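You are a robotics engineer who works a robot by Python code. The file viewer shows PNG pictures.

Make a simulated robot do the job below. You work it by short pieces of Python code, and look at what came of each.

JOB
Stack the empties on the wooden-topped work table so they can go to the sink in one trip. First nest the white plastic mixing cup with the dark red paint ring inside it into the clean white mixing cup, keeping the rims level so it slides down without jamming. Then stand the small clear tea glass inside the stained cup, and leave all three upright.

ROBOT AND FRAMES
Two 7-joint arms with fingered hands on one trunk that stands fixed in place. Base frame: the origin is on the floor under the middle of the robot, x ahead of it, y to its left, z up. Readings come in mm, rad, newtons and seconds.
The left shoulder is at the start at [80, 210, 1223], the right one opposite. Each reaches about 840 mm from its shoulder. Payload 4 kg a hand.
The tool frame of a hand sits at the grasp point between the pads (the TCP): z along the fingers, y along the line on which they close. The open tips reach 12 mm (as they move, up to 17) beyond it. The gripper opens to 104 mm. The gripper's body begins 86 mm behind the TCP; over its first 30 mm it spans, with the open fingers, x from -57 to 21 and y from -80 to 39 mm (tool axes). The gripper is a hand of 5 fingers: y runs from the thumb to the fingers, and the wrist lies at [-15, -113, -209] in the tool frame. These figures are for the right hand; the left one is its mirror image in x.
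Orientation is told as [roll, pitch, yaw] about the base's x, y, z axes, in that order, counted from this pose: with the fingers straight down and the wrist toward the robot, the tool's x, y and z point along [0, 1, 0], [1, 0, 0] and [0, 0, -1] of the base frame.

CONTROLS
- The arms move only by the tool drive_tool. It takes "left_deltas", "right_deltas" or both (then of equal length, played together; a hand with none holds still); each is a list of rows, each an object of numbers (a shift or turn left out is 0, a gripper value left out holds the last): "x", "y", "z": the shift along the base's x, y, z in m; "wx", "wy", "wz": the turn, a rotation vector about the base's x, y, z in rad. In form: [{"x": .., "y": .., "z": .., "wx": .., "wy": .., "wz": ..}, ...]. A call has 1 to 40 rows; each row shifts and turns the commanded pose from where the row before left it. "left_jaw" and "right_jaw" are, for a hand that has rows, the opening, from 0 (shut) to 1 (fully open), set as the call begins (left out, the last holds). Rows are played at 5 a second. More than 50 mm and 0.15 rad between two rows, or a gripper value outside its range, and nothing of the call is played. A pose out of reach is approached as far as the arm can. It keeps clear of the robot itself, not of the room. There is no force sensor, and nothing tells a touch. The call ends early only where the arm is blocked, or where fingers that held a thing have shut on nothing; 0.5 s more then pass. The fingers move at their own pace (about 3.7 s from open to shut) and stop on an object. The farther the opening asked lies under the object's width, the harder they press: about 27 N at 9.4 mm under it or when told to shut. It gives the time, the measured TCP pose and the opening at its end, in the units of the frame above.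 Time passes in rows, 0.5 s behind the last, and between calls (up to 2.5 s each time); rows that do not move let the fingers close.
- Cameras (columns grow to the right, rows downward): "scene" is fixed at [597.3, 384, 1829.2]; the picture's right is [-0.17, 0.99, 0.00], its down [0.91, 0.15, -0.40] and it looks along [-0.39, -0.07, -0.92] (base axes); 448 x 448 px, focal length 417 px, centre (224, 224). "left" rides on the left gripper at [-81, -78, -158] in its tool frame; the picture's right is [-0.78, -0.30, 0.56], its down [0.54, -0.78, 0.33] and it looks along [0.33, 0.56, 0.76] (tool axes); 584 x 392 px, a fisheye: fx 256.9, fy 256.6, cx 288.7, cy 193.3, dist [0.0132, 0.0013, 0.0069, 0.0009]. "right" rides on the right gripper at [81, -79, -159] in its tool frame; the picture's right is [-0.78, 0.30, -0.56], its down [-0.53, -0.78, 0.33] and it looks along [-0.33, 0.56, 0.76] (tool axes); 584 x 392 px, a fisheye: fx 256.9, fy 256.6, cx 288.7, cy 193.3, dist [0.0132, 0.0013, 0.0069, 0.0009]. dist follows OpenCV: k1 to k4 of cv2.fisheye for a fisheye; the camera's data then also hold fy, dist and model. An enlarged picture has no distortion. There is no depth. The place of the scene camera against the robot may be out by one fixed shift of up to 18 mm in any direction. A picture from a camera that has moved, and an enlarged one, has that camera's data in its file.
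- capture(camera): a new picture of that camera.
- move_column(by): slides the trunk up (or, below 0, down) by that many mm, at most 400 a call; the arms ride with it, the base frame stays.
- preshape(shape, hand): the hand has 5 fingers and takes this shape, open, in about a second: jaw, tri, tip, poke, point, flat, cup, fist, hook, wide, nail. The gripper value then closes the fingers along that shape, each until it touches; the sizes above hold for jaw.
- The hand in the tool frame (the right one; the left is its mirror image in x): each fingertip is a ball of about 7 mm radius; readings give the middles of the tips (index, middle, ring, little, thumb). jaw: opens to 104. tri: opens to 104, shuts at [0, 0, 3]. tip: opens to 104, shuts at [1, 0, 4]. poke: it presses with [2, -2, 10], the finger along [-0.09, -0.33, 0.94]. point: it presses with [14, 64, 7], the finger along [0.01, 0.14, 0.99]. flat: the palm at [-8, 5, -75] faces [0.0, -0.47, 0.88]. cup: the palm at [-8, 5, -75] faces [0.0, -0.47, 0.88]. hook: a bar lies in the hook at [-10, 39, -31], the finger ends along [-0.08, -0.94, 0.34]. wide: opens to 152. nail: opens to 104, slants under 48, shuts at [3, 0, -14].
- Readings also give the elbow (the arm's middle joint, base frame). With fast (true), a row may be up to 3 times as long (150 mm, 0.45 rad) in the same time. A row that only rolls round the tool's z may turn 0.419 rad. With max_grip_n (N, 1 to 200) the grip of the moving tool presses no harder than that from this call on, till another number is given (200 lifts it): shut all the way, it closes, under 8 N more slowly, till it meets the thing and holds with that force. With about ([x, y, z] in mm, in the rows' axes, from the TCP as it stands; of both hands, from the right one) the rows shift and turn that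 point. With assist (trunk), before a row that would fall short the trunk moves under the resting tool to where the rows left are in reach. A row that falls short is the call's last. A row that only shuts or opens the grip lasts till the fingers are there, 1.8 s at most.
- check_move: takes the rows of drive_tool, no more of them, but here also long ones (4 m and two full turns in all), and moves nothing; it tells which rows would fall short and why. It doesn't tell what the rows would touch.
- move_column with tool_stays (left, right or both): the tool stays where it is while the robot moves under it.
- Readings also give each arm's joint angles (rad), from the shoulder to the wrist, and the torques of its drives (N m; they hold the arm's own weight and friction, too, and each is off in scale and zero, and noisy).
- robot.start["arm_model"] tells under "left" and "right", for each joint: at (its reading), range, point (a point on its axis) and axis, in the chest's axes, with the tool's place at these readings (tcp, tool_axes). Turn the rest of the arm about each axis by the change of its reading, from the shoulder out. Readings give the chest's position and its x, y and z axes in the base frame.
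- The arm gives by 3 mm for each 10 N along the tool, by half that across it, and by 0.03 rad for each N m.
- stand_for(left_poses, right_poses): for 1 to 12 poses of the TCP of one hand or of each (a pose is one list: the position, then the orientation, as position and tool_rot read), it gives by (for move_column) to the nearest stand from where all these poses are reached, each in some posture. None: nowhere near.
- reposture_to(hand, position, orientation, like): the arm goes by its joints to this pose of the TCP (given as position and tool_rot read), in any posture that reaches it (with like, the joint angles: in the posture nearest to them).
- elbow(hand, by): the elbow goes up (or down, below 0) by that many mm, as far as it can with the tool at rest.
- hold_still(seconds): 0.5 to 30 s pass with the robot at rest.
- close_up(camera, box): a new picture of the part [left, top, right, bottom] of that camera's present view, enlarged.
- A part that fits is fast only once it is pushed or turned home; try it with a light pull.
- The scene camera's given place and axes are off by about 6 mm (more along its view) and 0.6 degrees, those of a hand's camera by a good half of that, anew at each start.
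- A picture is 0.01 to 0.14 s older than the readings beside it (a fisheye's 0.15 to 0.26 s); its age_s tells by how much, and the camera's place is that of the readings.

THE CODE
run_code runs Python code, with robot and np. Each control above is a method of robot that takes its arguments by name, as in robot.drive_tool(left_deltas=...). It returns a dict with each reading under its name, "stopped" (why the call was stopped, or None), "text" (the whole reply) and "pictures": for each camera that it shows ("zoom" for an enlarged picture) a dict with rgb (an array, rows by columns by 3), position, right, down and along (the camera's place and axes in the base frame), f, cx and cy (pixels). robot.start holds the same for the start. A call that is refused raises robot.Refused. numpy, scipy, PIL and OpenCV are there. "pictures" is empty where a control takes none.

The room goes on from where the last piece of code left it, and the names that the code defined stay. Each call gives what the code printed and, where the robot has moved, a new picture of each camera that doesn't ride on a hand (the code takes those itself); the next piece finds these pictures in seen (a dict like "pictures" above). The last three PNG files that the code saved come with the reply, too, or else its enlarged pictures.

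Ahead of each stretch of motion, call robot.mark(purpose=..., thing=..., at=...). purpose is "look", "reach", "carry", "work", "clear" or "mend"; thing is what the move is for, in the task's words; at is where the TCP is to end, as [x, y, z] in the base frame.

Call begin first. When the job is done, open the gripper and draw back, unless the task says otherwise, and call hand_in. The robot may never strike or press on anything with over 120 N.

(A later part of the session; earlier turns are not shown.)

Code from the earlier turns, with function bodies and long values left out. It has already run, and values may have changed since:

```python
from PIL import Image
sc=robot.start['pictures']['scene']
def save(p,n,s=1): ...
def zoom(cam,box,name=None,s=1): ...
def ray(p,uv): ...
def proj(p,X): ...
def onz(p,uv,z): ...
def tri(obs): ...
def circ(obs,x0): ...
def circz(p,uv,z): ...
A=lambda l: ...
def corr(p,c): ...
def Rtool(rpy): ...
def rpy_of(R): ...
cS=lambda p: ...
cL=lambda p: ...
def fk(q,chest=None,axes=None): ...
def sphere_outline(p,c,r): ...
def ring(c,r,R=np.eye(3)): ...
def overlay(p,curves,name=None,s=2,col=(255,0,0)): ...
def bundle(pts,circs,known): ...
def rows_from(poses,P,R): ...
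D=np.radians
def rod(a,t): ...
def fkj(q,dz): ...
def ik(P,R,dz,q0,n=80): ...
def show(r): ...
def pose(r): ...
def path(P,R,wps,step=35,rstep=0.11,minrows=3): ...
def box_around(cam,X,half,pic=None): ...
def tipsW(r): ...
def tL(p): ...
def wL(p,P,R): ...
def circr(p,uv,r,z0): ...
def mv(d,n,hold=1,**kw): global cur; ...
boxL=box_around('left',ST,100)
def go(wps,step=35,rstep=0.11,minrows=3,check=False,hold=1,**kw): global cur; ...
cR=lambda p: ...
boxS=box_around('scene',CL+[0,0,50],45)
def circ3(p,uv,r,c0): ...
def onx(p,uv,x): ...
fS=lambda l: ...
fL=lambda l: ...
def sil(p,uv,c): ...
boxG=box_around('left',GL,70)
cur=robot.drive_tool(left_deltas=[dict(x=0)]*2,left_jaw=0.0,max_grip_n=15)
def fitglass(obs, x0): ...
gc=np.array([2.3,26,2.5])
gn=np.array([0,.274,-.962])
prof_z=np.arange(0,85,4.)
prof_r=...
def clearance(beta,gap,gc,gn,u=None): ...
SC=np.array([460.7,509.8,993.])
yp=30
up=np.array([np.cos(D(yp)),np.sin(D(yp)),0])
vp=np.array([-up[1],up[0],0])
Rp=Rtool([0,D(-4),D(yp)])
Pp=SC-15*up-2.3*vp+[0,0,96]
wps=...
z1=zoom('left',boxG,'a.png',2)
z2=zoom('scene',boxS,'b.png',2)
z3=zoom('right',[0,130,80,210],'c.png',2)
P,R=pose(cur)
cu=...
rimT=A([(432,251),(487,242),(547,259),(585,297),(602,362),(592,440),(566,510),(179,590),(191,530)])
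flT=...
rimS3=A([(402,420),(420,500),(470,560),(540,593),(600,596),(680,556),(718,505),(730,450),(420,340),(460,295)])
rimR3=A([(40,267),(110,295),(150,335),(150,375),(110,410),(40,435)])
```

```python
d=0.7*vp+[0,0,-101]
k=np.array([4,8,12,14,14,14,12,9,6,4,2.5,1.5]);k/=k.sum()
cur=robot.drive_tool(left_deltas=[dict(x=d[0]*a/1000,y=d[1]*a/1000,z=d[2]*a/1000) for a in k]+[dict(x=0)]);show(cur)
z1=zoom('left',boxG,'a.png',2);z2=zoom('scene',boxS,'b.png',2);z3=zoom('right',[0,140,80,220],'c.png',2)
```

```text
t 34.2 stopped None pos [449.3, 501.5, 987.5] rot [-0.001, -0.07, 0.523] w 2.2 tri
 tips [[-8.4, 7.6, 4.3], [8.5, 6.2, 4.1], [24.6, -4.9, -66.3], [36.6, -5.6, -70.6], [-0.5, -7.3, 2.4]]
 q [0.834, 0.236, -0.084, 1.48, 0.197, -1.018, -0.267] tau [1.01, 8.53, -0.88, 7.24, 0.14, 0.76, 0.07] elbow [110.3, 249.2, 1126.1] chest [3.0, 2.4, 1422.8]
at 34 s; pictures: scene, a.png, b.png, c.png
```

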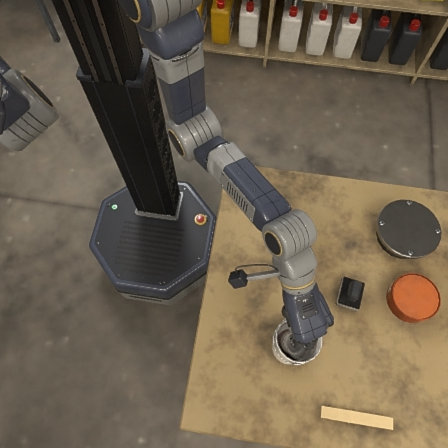

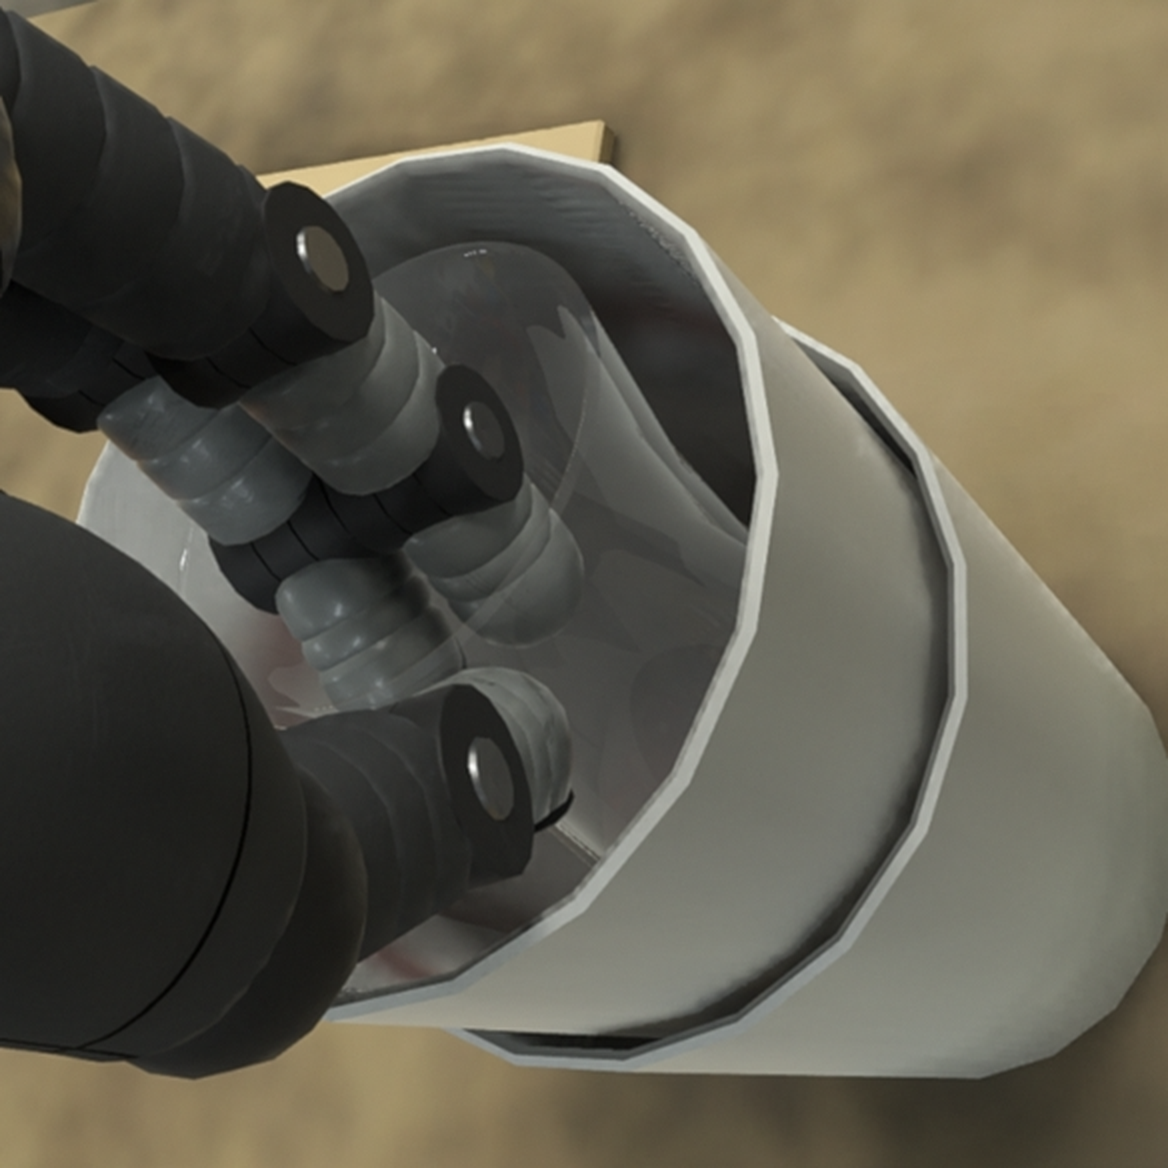

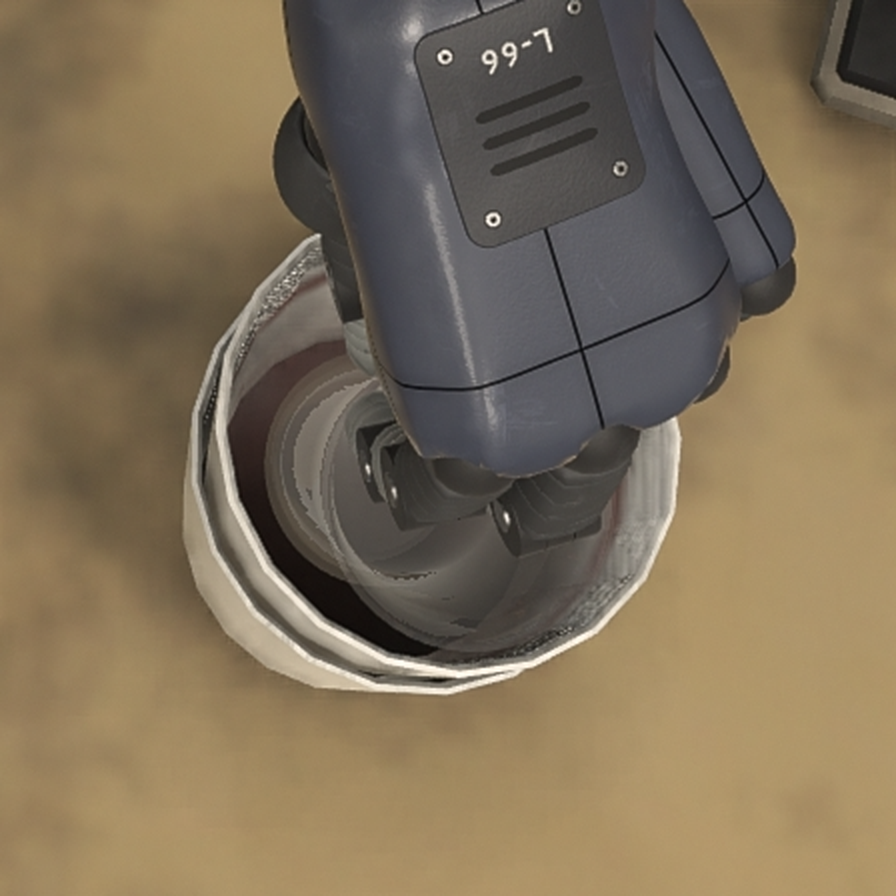

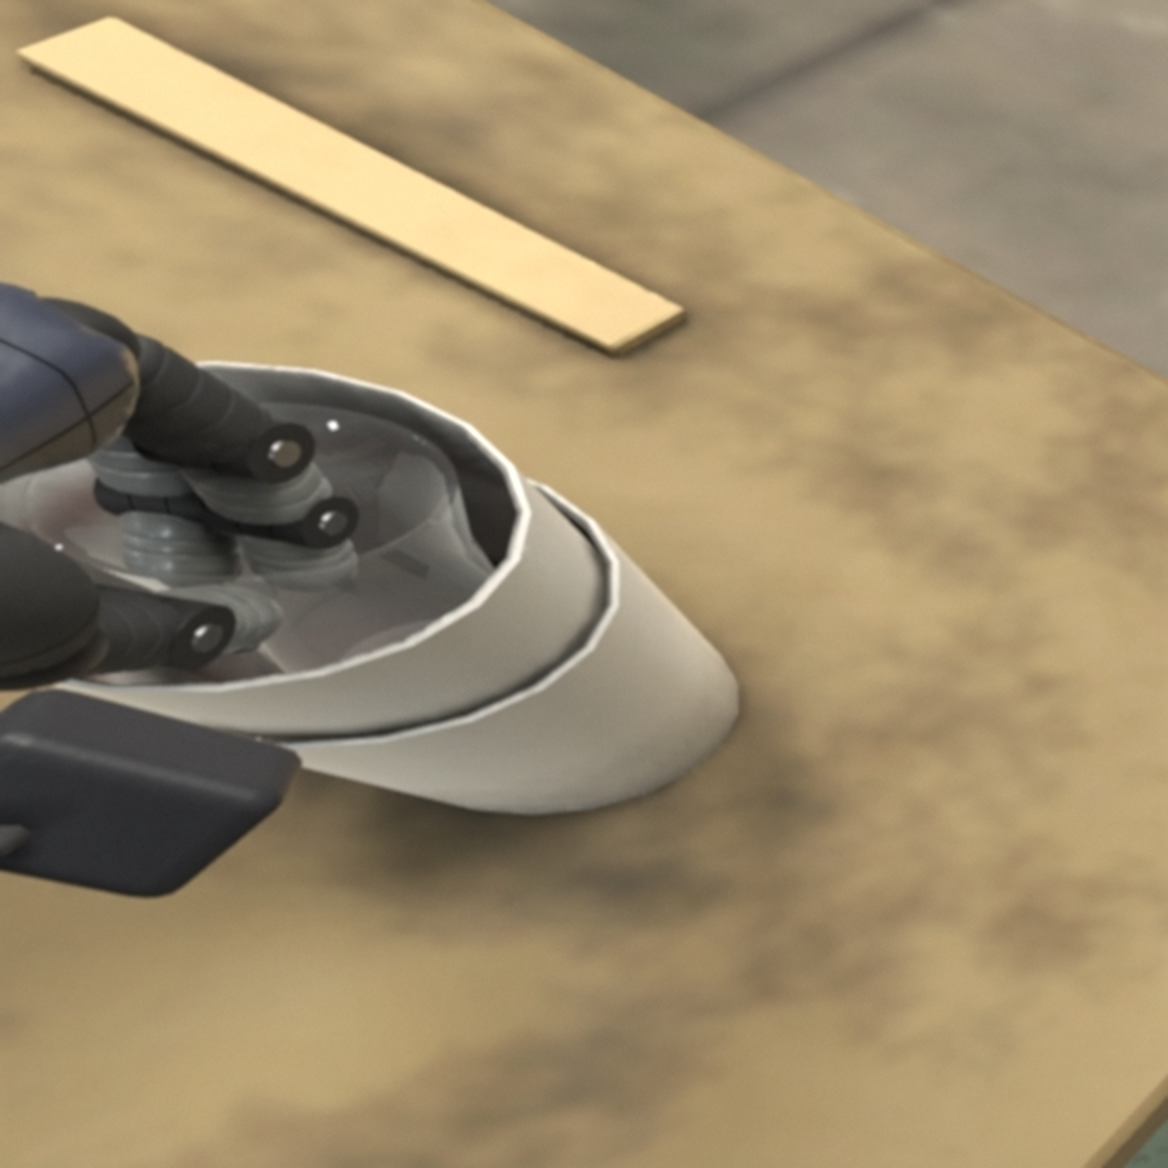

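```python
P,R=pose(cur)
cu=A([(403,157),(508,143),(610,165),(697,231),(755,336),(777,474),(756,631),(690,787),(585,912),(462,993),(92,475)])
cc,e=circr(wL(z1,P,R),cu,45.1,992);print(cc,e,'tcp rel',(P-cc)@up,(P-cc)@vp,(P-cc)[2])
gc=np.array([2.3,25.7,2.4]);gn=np.array([0,.285,-.958])
for g in (0,2,4,6): print(g,{k:float(v) for k,v in clearance(-4,g,gc,gn,u=(P-cc)@up).items()})
```

```text
[460.5 510.8 991.7] 0.11 tcp rel -14.34948452238571 -2.4540362551952963 -4.2000000000000455
0 {'alpha': 12.6, 'tcp_z': -10.9, 'u': -14.3, 'far': 1.6, 'belly': 7.8, 'thumb': -0.5, 'final': -7.3}
2 {'alpha': 12.6, 'tcp_z': -8.9, 'u': -14.3, 'far': 1.8, 'belly': 8.0, 'thumb': 1.3, 'final': -7.3}
4 {'alpha': 12.6, 'tcp_z': -6.9, 'u': -14.3, 'far': 2.0, 'belly': 8.2, 'thumb': 2.8, 'final': -7.3}
6 {'alpha': 12.6, 'tcp_z': -4.9, 'u': -14.3, 'far': 2.2, 'belly': 8.4, 'thumb': 4.4, 'final': -7.3}
at 34 s; pictures: none, as the robot has not moved
```

```python
mv(0.8*up+[0,0,-5.5],2,hold=0)
z1=zoom('left',boxG,'a.png',2);z3=zoom('right',[0,140,80,220],'c.png',2)
```

```text
t 34.9 stopped None pos [451.1, 502.1, 983.1] rot [-0.001, -0.072, 0.523] w 2.2 tri
 tips [[-8.5, 6.9, 3.5], [9.1, 5.6, 2.6], [24.6, -4.9, -66.3], [36.6, -5.6, -70.6], [-0.5, -7.3, 2.4]]
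 q [0.834, 0.236, -0.082, 1.464, 0.201, -1.0, -0.272] tau [1.01, 7.69, -0.52, 6.5, 0.11, 0.66, -0.01] elbow [110.3, 249.2, 1126.1] chest [2.7, 2.1, 1422.9]
at 35 s; pictures: scene, a.png, c.png
```

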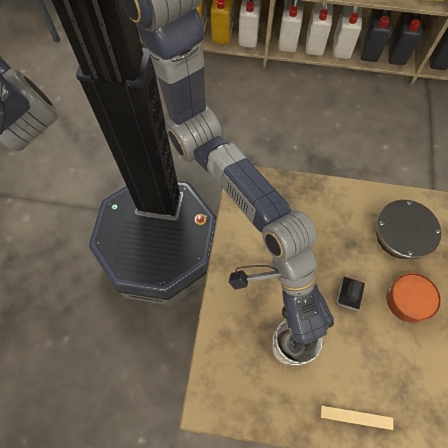

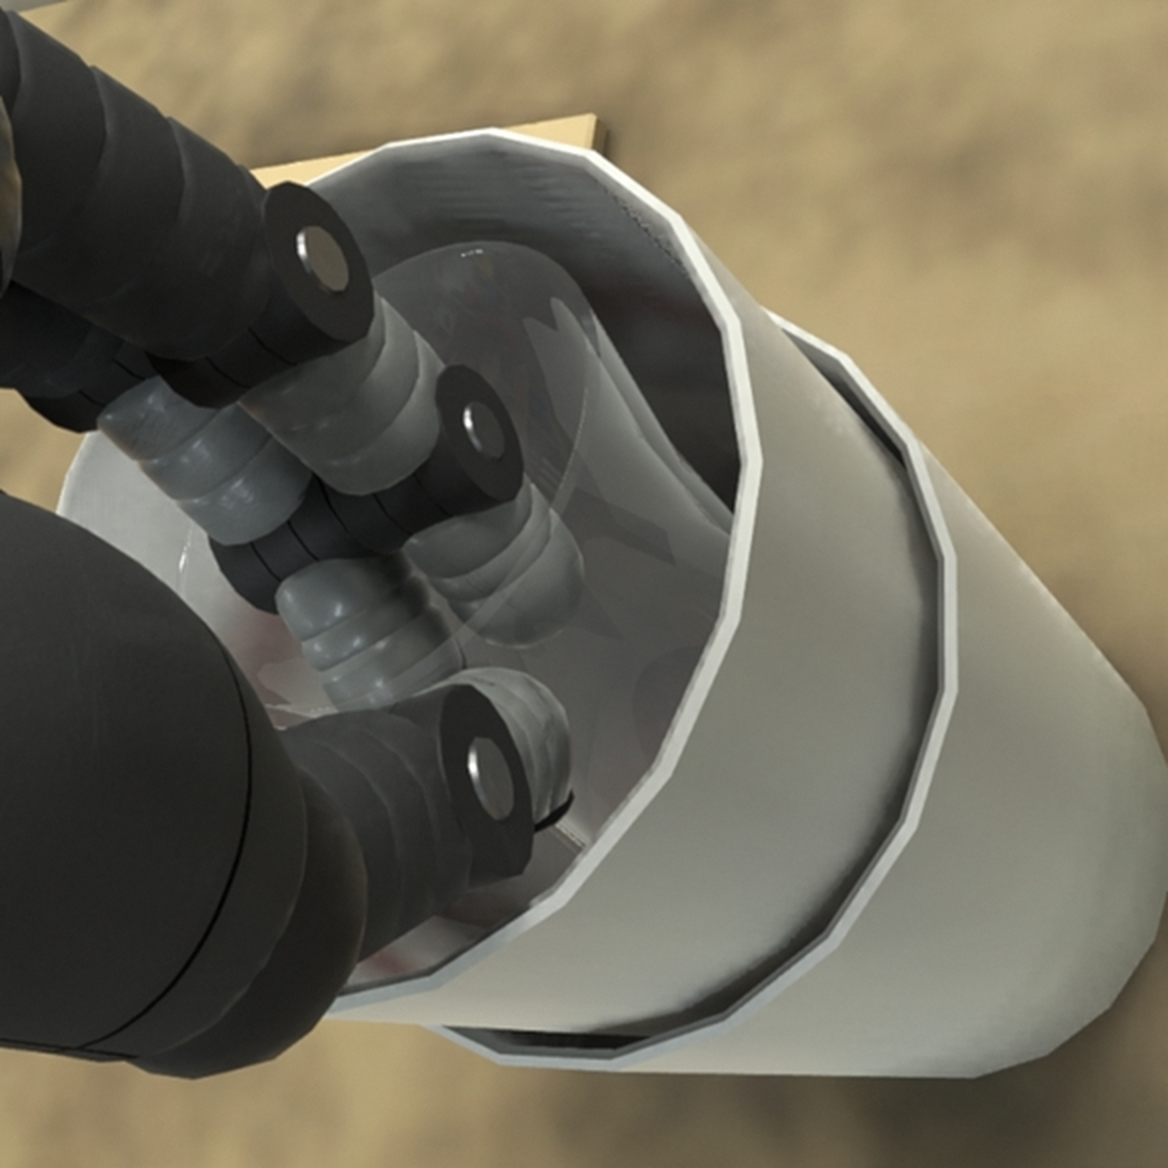

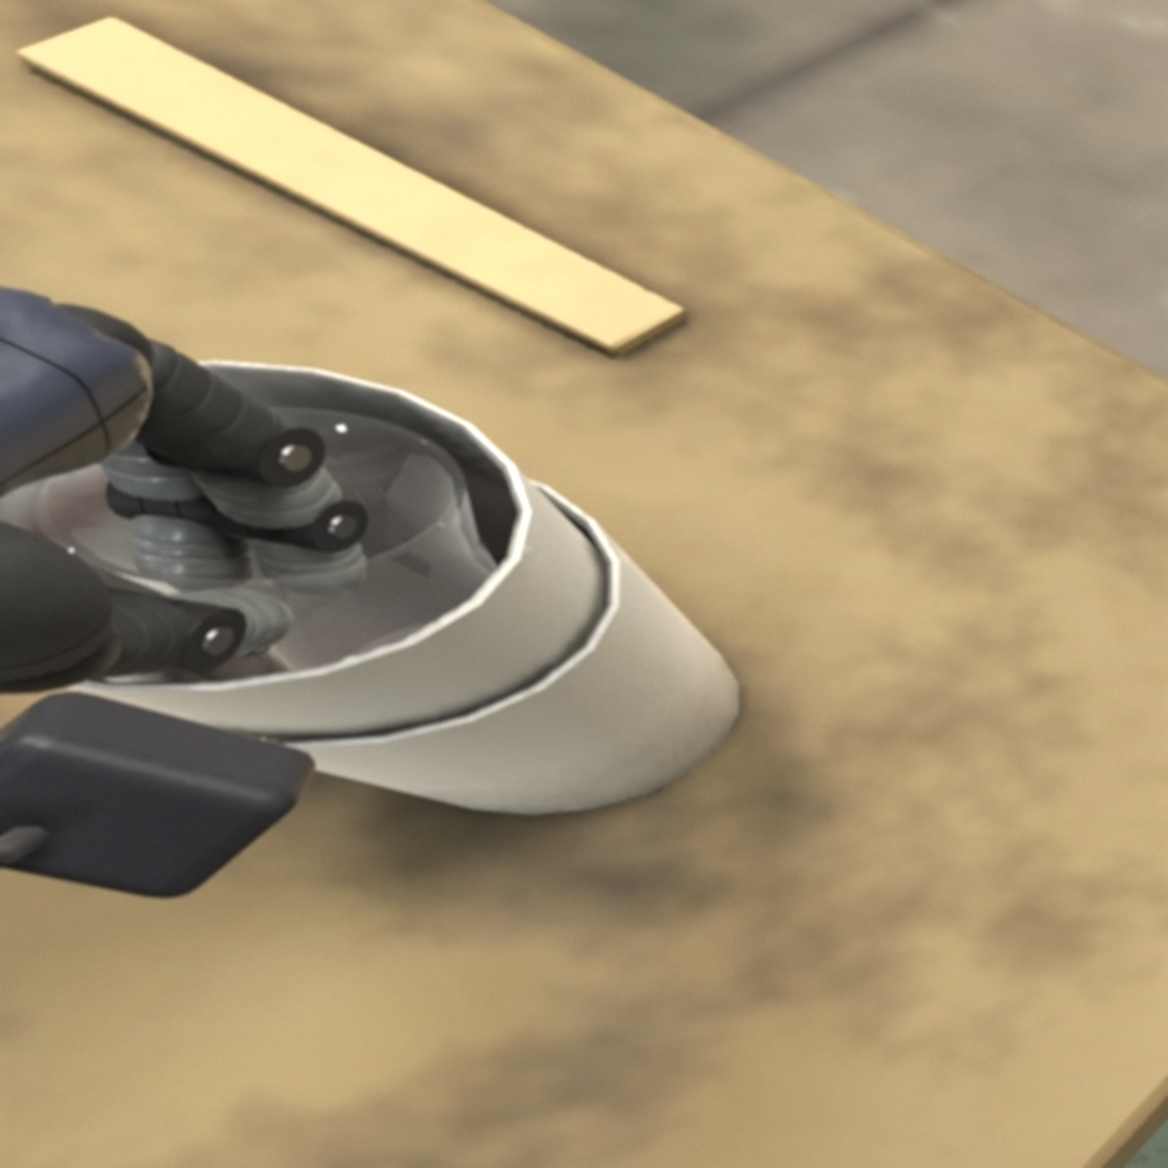

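```python
robot.mark(purpose='clear',thing='tea glass',at=[385,470,1100])
seq=[(2.5,.7),(1.2,.8),(0,1),(-1,2),(-1.5,2.5),(-2,3),(-2.5,3),(-2.5,4),(-3,7),(-3,10),(-3,10)]
rows=[dict(x=a*up[0]/1000,y=a*up[1]/1000,z=b/1000) for a,b in seq]
cur=robot.drive_tool(left_deltas=rows,left_jaw=0.12);show(cur)
z1=zoom('left',boxL,'a.png',2);z2=zoom('scene',boxS,'b.png',2);z3=zoom('right',[0,140,80,220],'c.png',2)
```

```text
t 37.5 stopped None pos [435.9, 493.9, 1027.3] rot [-0.001, -0.072, 0.523] w 12.4 tri
 tips [[-8.5, 12.9, 3.7], [9.4, 11.8, 4.3], [25.3, -6.7, -57.7], [37.8, -7.7, -64.0], [0.2, -13.4, 3.2]]
 q [0.84, 0.223, -0.072, 1.628, 0.192, -1.152, -0.255] tau [1.49, 8.33, -0.71, 6.64, 0.15, 0.57, -0.03] elbow [110.6, 247.8, 1125.1] chest [2.7, 2.1, 1422.9]
at 37 s; pictures: scene, a.png, b.png, c.png
```

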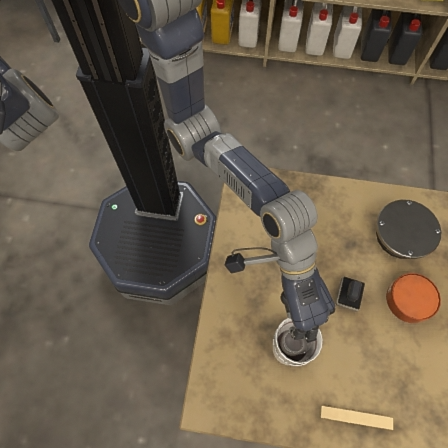

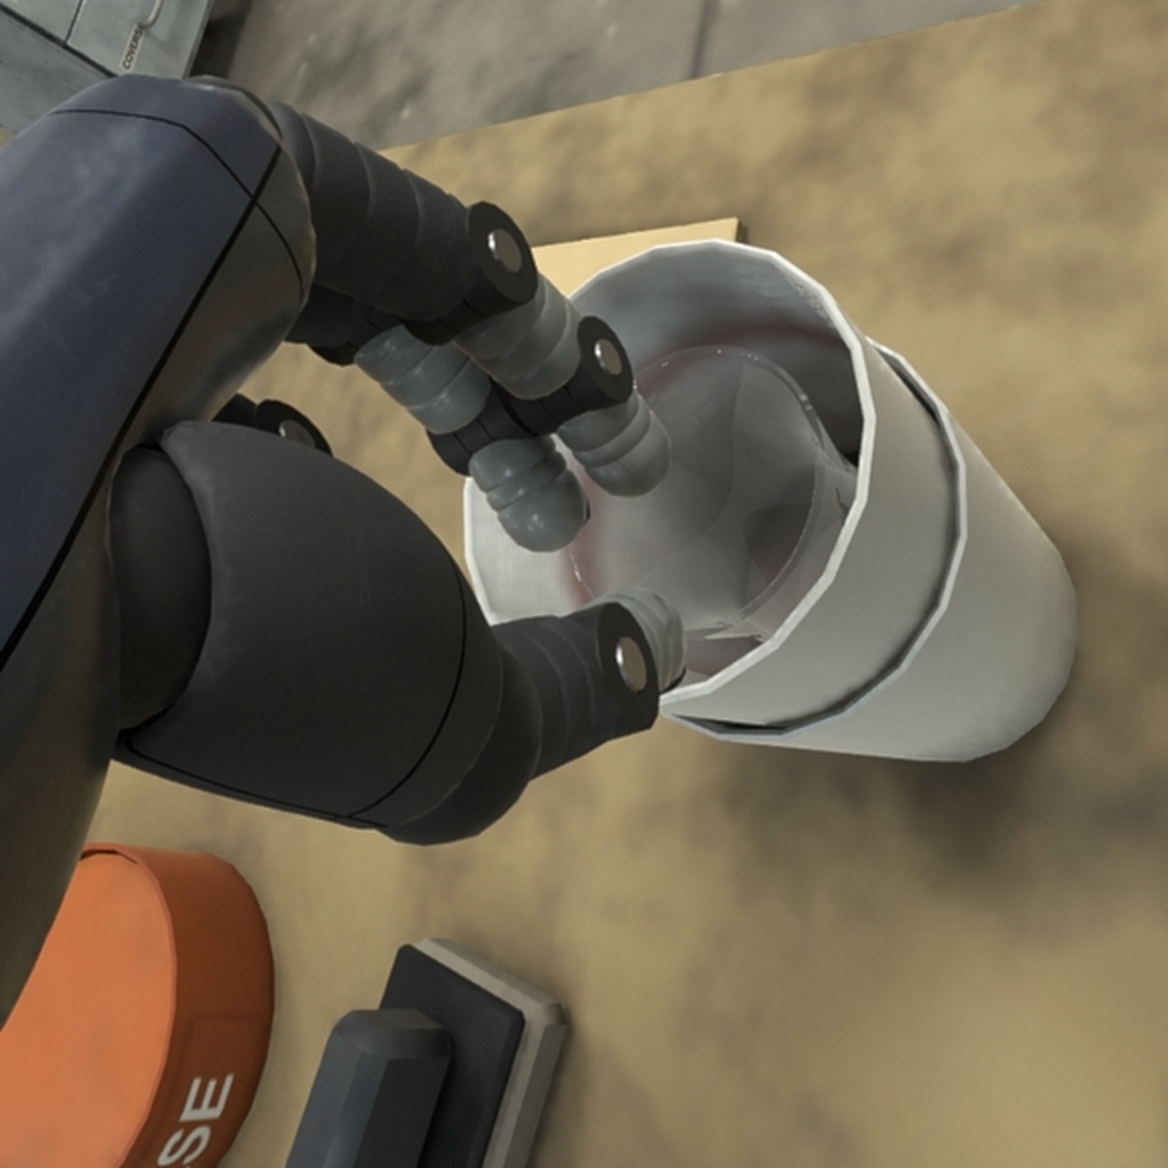

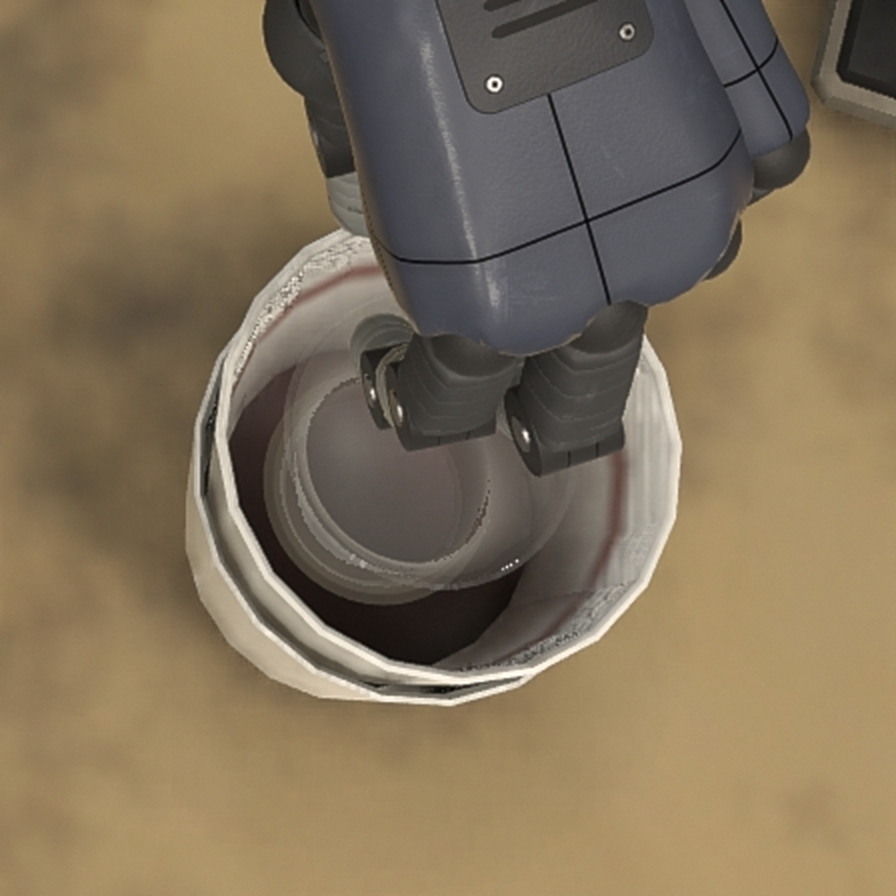

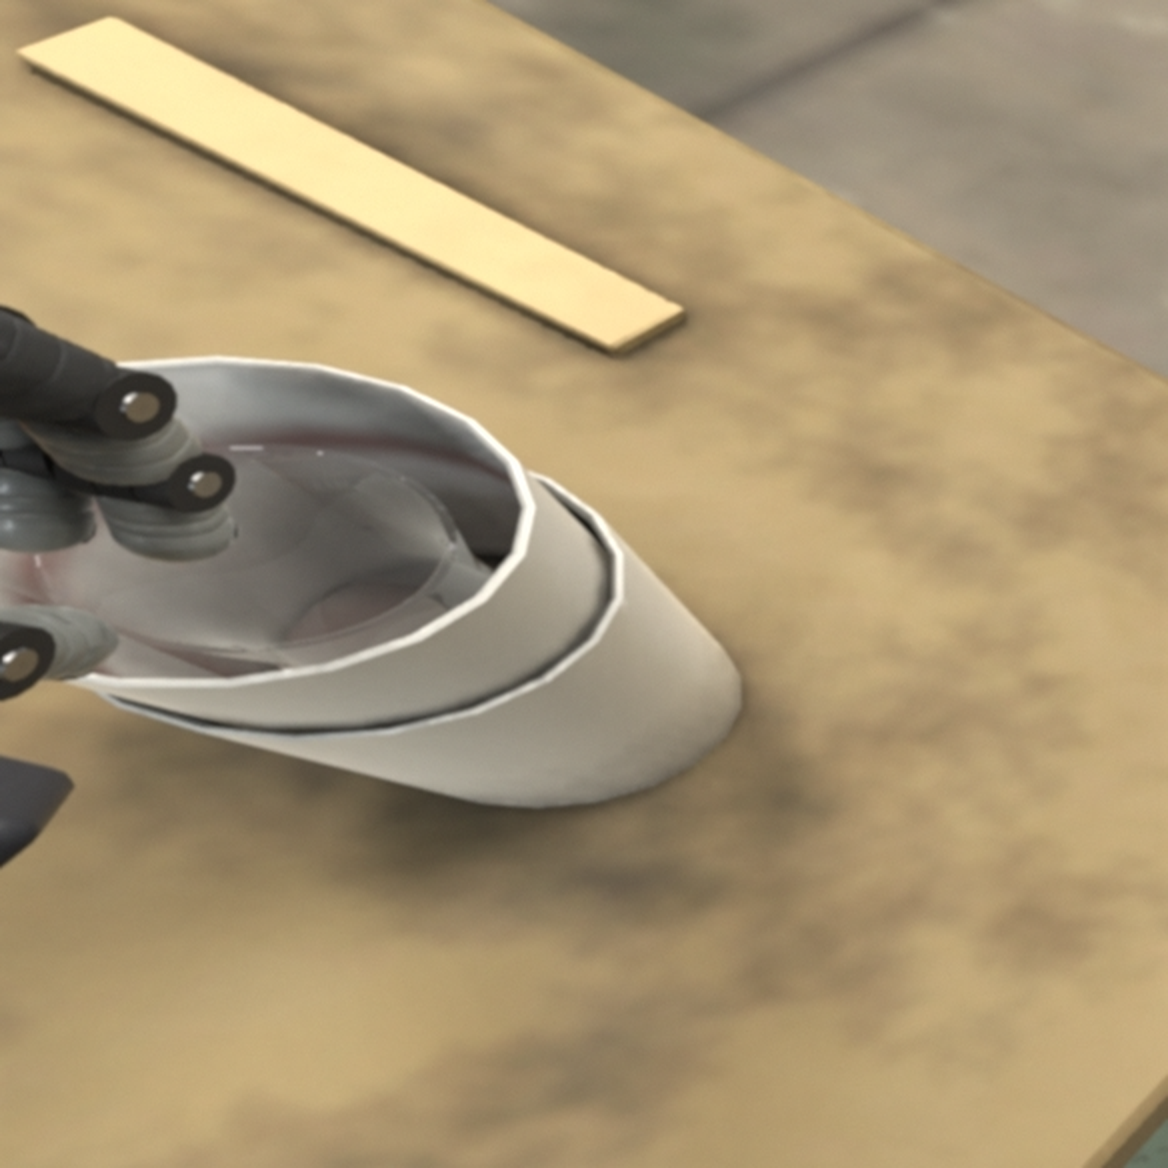

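```python
P,R=pose(cur)
robot.mark(purpose='clear',thing='stack of cups and tea glass',at=[335,470,1110])
go([(P+[-25,-8,40],R),([335,470,1110],R)],step=16,left_jaw=1.0,hold=2)
z1=zoom('left',box_around('left',[462,510,950],50),'a.png',2);z2=zoom('scene',[261,304,335,378],'b.png',2);z3=zoom('right',[0,140,80,220],'c.png',2)
```

```text
t 40.4 stopped None pos [335.8, 471.1, 1109.2] rot [-0.001, -0.072, 0.523] w 102.4 tri
 tips [[-8.9, 58.9, 3.1], [8.0, 59.0, 4.5], [25.0, -6.8, -55.8], [37.3, -7.5, -62.4], [-0.4, -60.0, 2.1]]
 q [0.962, 0.112, 0.04, 2.066, 0.307, -1.522, -0.391] tau [1.12, 6.15, -1.0, 5.91, 0.15, 0.54, 0.09] elbow [89.4, 223.0, 1124.9] chest [4.7, 1.7, 1423.1]
at 40 s; pictures: scene, a.png, b.png, c.png
```

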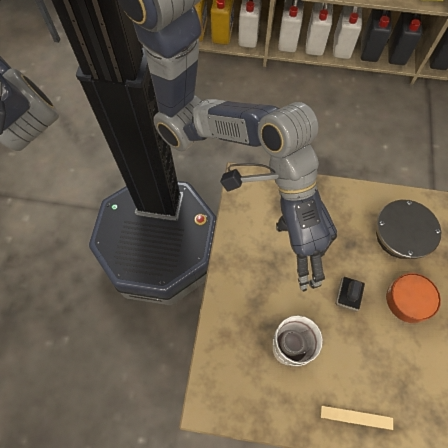

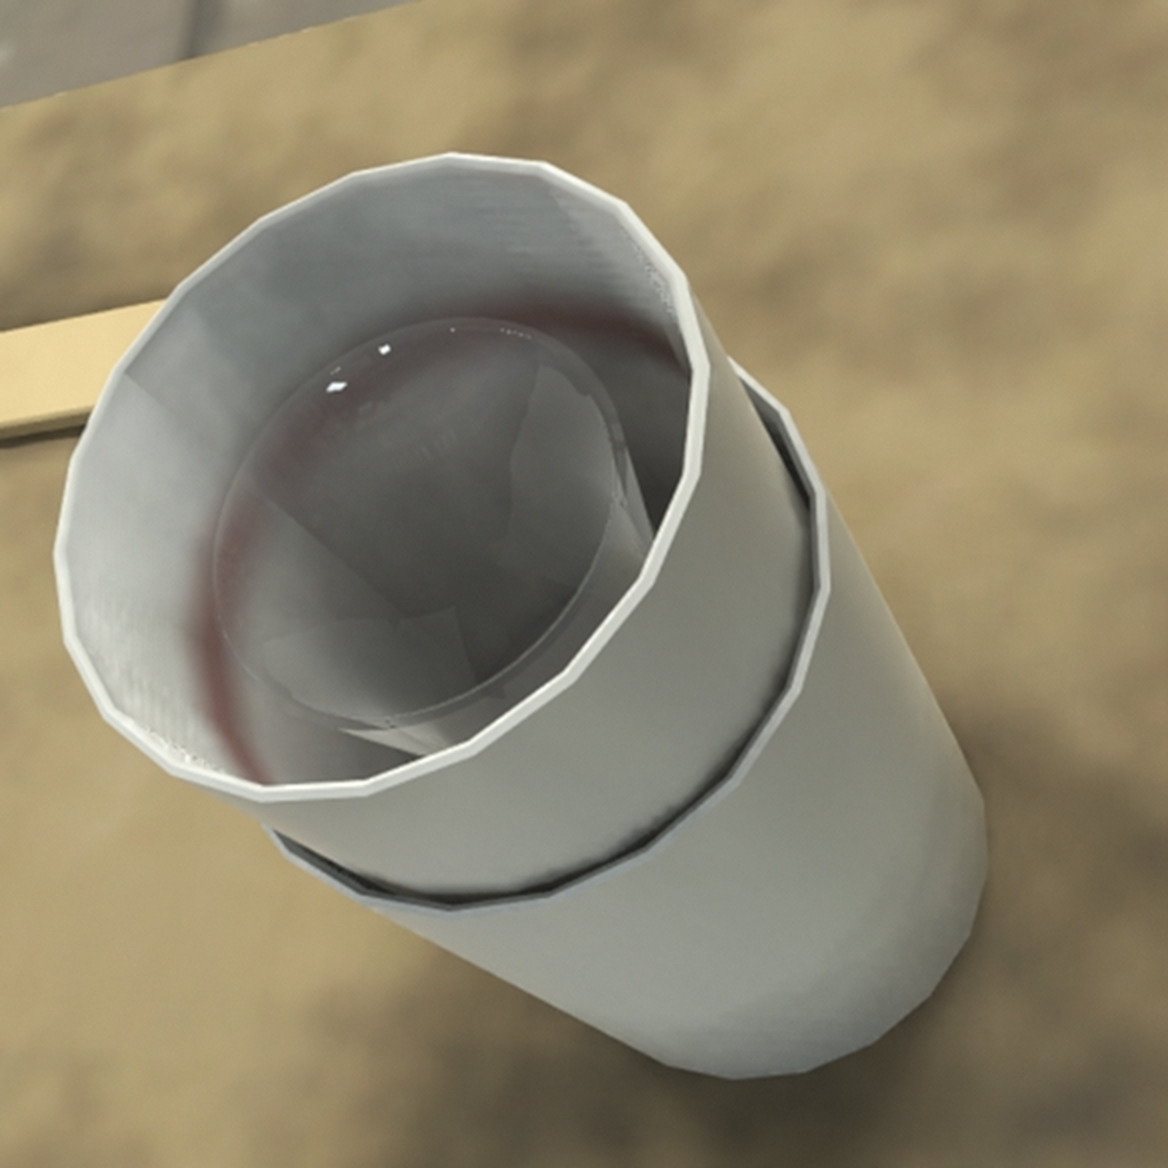

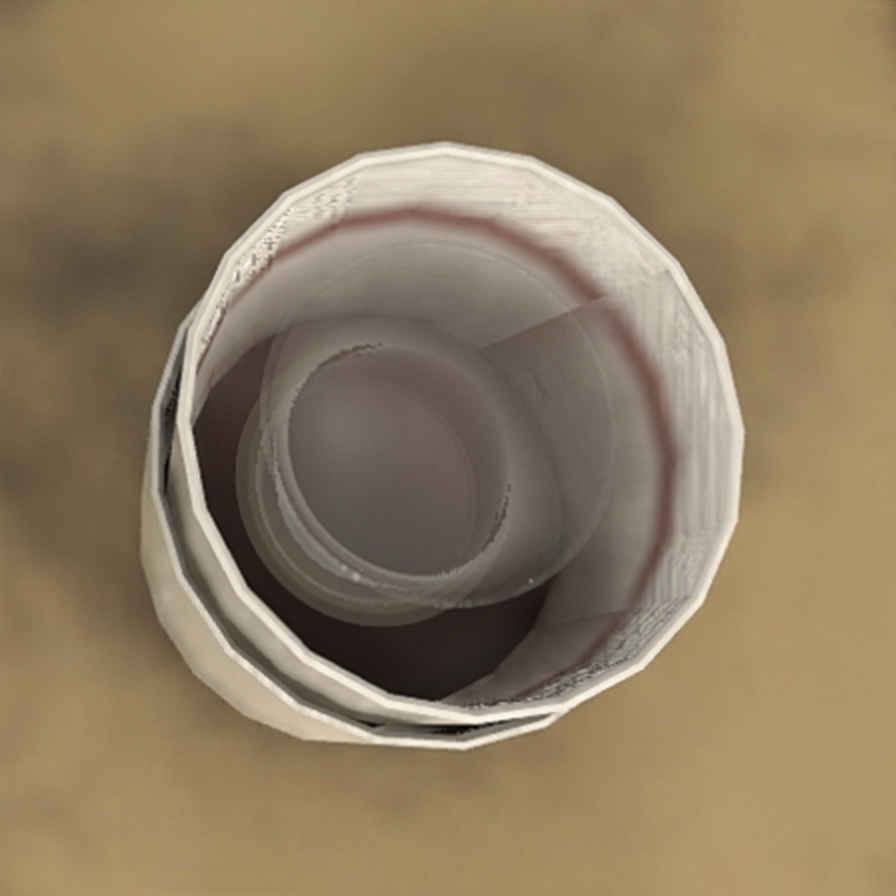

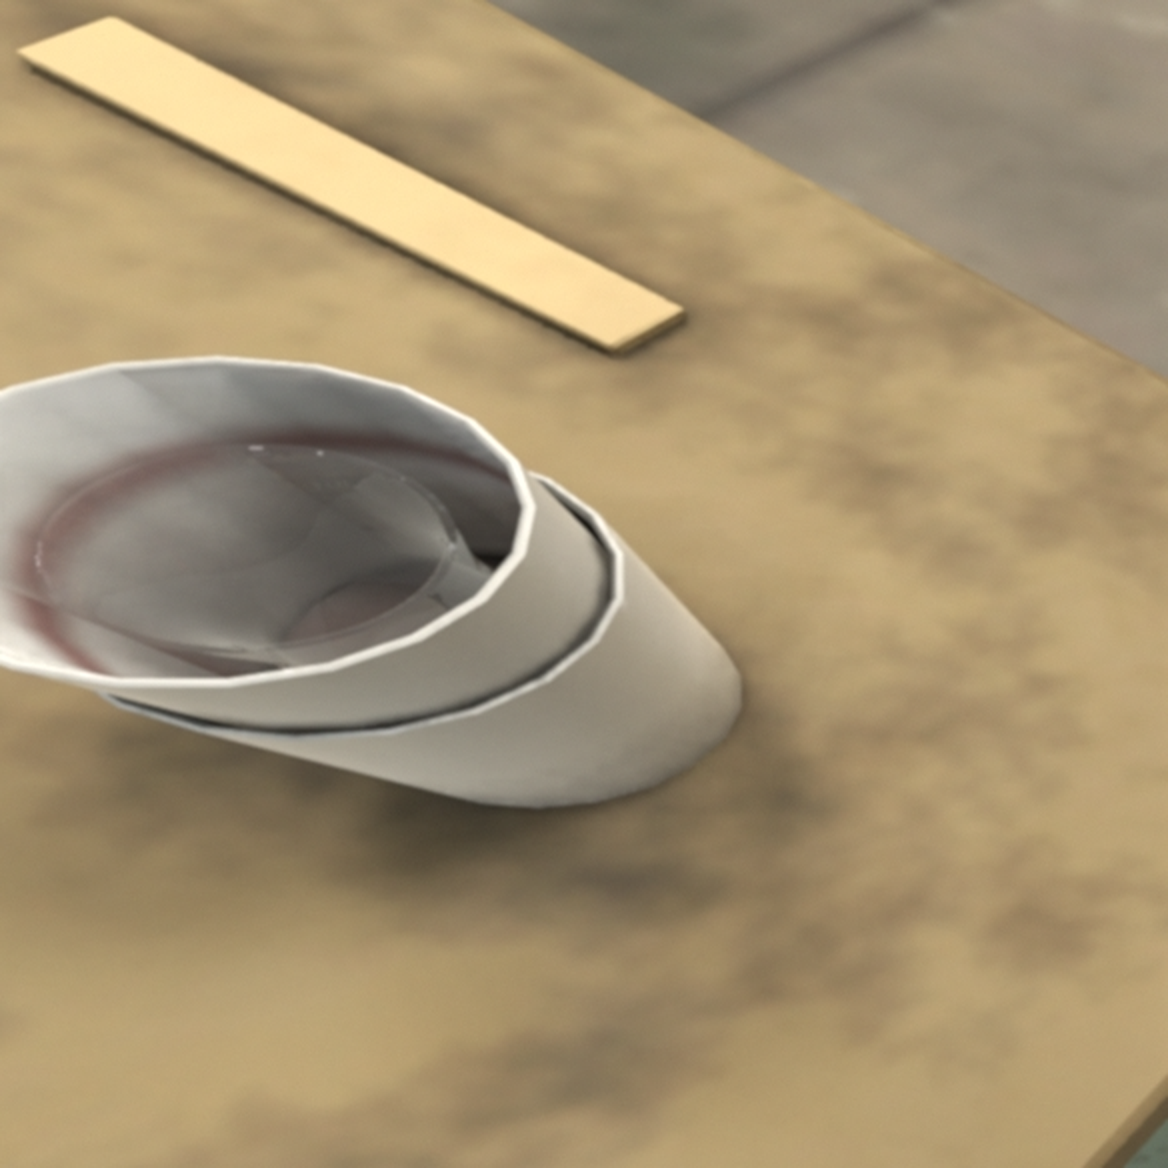

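```python
P,R=pose(cur);pl=wL(z1,P,R);ps=cS(z2);pr=cR(z3)
gl_=[(pl,A([(213,570),(235,480),(290,395),(375,335),(465,317),(550,338),(605,390),(627,470),(585,598),(500,680),(400,724),(300,712),(232,655)]),0,28.9),
 (ps,A([(435,240),(545,280),(616,425),(575,540),(440,609),(320,560),(258,425),(300,300)]),0,28.9),
 (pr,A([(34,560),(70,500),(250,443),(370,458),(440,500),(456,545),(390,615),(240,650),(100,622)]),0,28.9)]
c,n,e=fitglass(gl_,[458,509,979]);print('glass',c.round(1),np.degrees(np.arccos(n[2])).round(1),round(e,2))
t_=[(pl,A([(452,152),(546,162),(627,203),(685,274),(710,368),(700,475),(654,586),(577,683),(475,756),(366,795),(261,802),(171,775),(103,719),(63,643),(54,555),(73,461),(114,371),(178,287),(260,218),(353,172)]),0,45.1),
 (ps,A([(445,141),(532,156),(613,197),(679,261),(724,342),(745,432),(738,523),(704,605),(645,670),(566,712),(476,725),(385,711),(300,666),(232,598),(189,514),(176,423),(189,333),(226,254),(282,193),(358,154)]),0,45.1)]
c,n,e=fitglass(t_,[462,509,992]);print('stained',c.round(1),np.degrees(np.arccos(n[2])).round(1),round(e,2))
c_=[(pl,A([(788,412),(824,490),(830,588),(801,692),(739,785),(652,856),(552,898),(451,912),(359,899),(287,858)]),0,45.1),
 (ps,A([(178,329),(152,408),(151,494),(175,578),(222,653),(291,708),(376,741),(464,750),(548,727)]),0,45.1)]
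c,n,e=fitglass(c_,[462,509,950]);print('clean',c.round(1),np.degrees(np.arccos(n[2])).round(1),round(e,2))
now=robot.capture(camera='scene')['pictures']['scene']
Image.fromarray(np.hstack([sc['rgb'][150:,170:],now['rgb'][150:,170:]]).astype(np.uint8)).resize((1112,596),Image.LANCZOS).save('s.png')
```

```text
glass [460.4 508.3 983.1] 0.5 0.74
stained [462.2 510.2 993.8] 0.7 0.59
clean [462.6 510.6 950.9] 2.7 0.61
at 40 s; pictures: s.png
```

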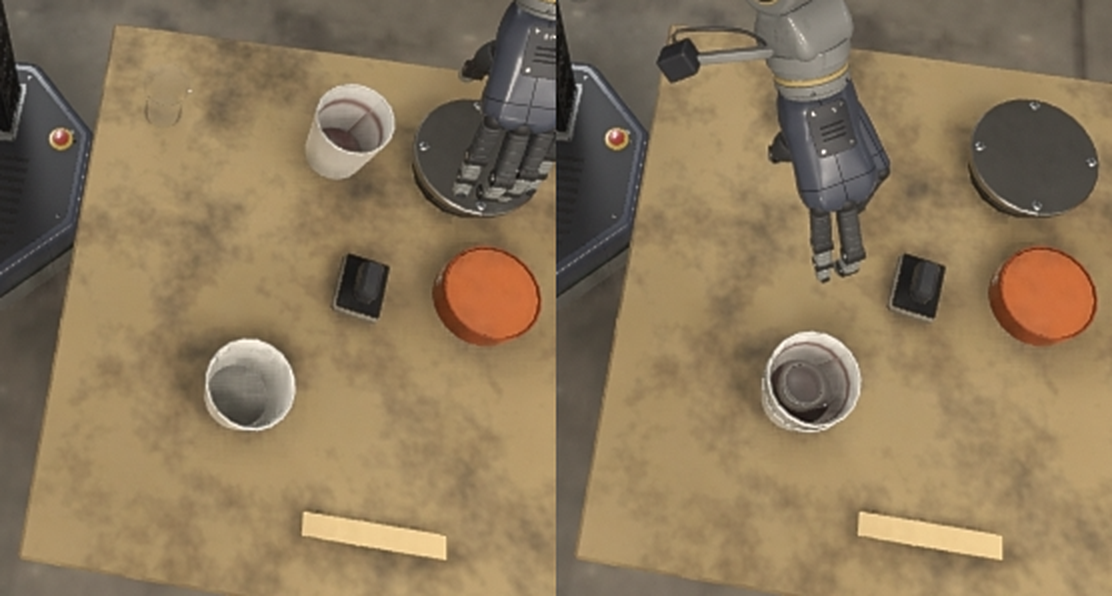

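Request:
hand_in()

```text
Handed in.
```

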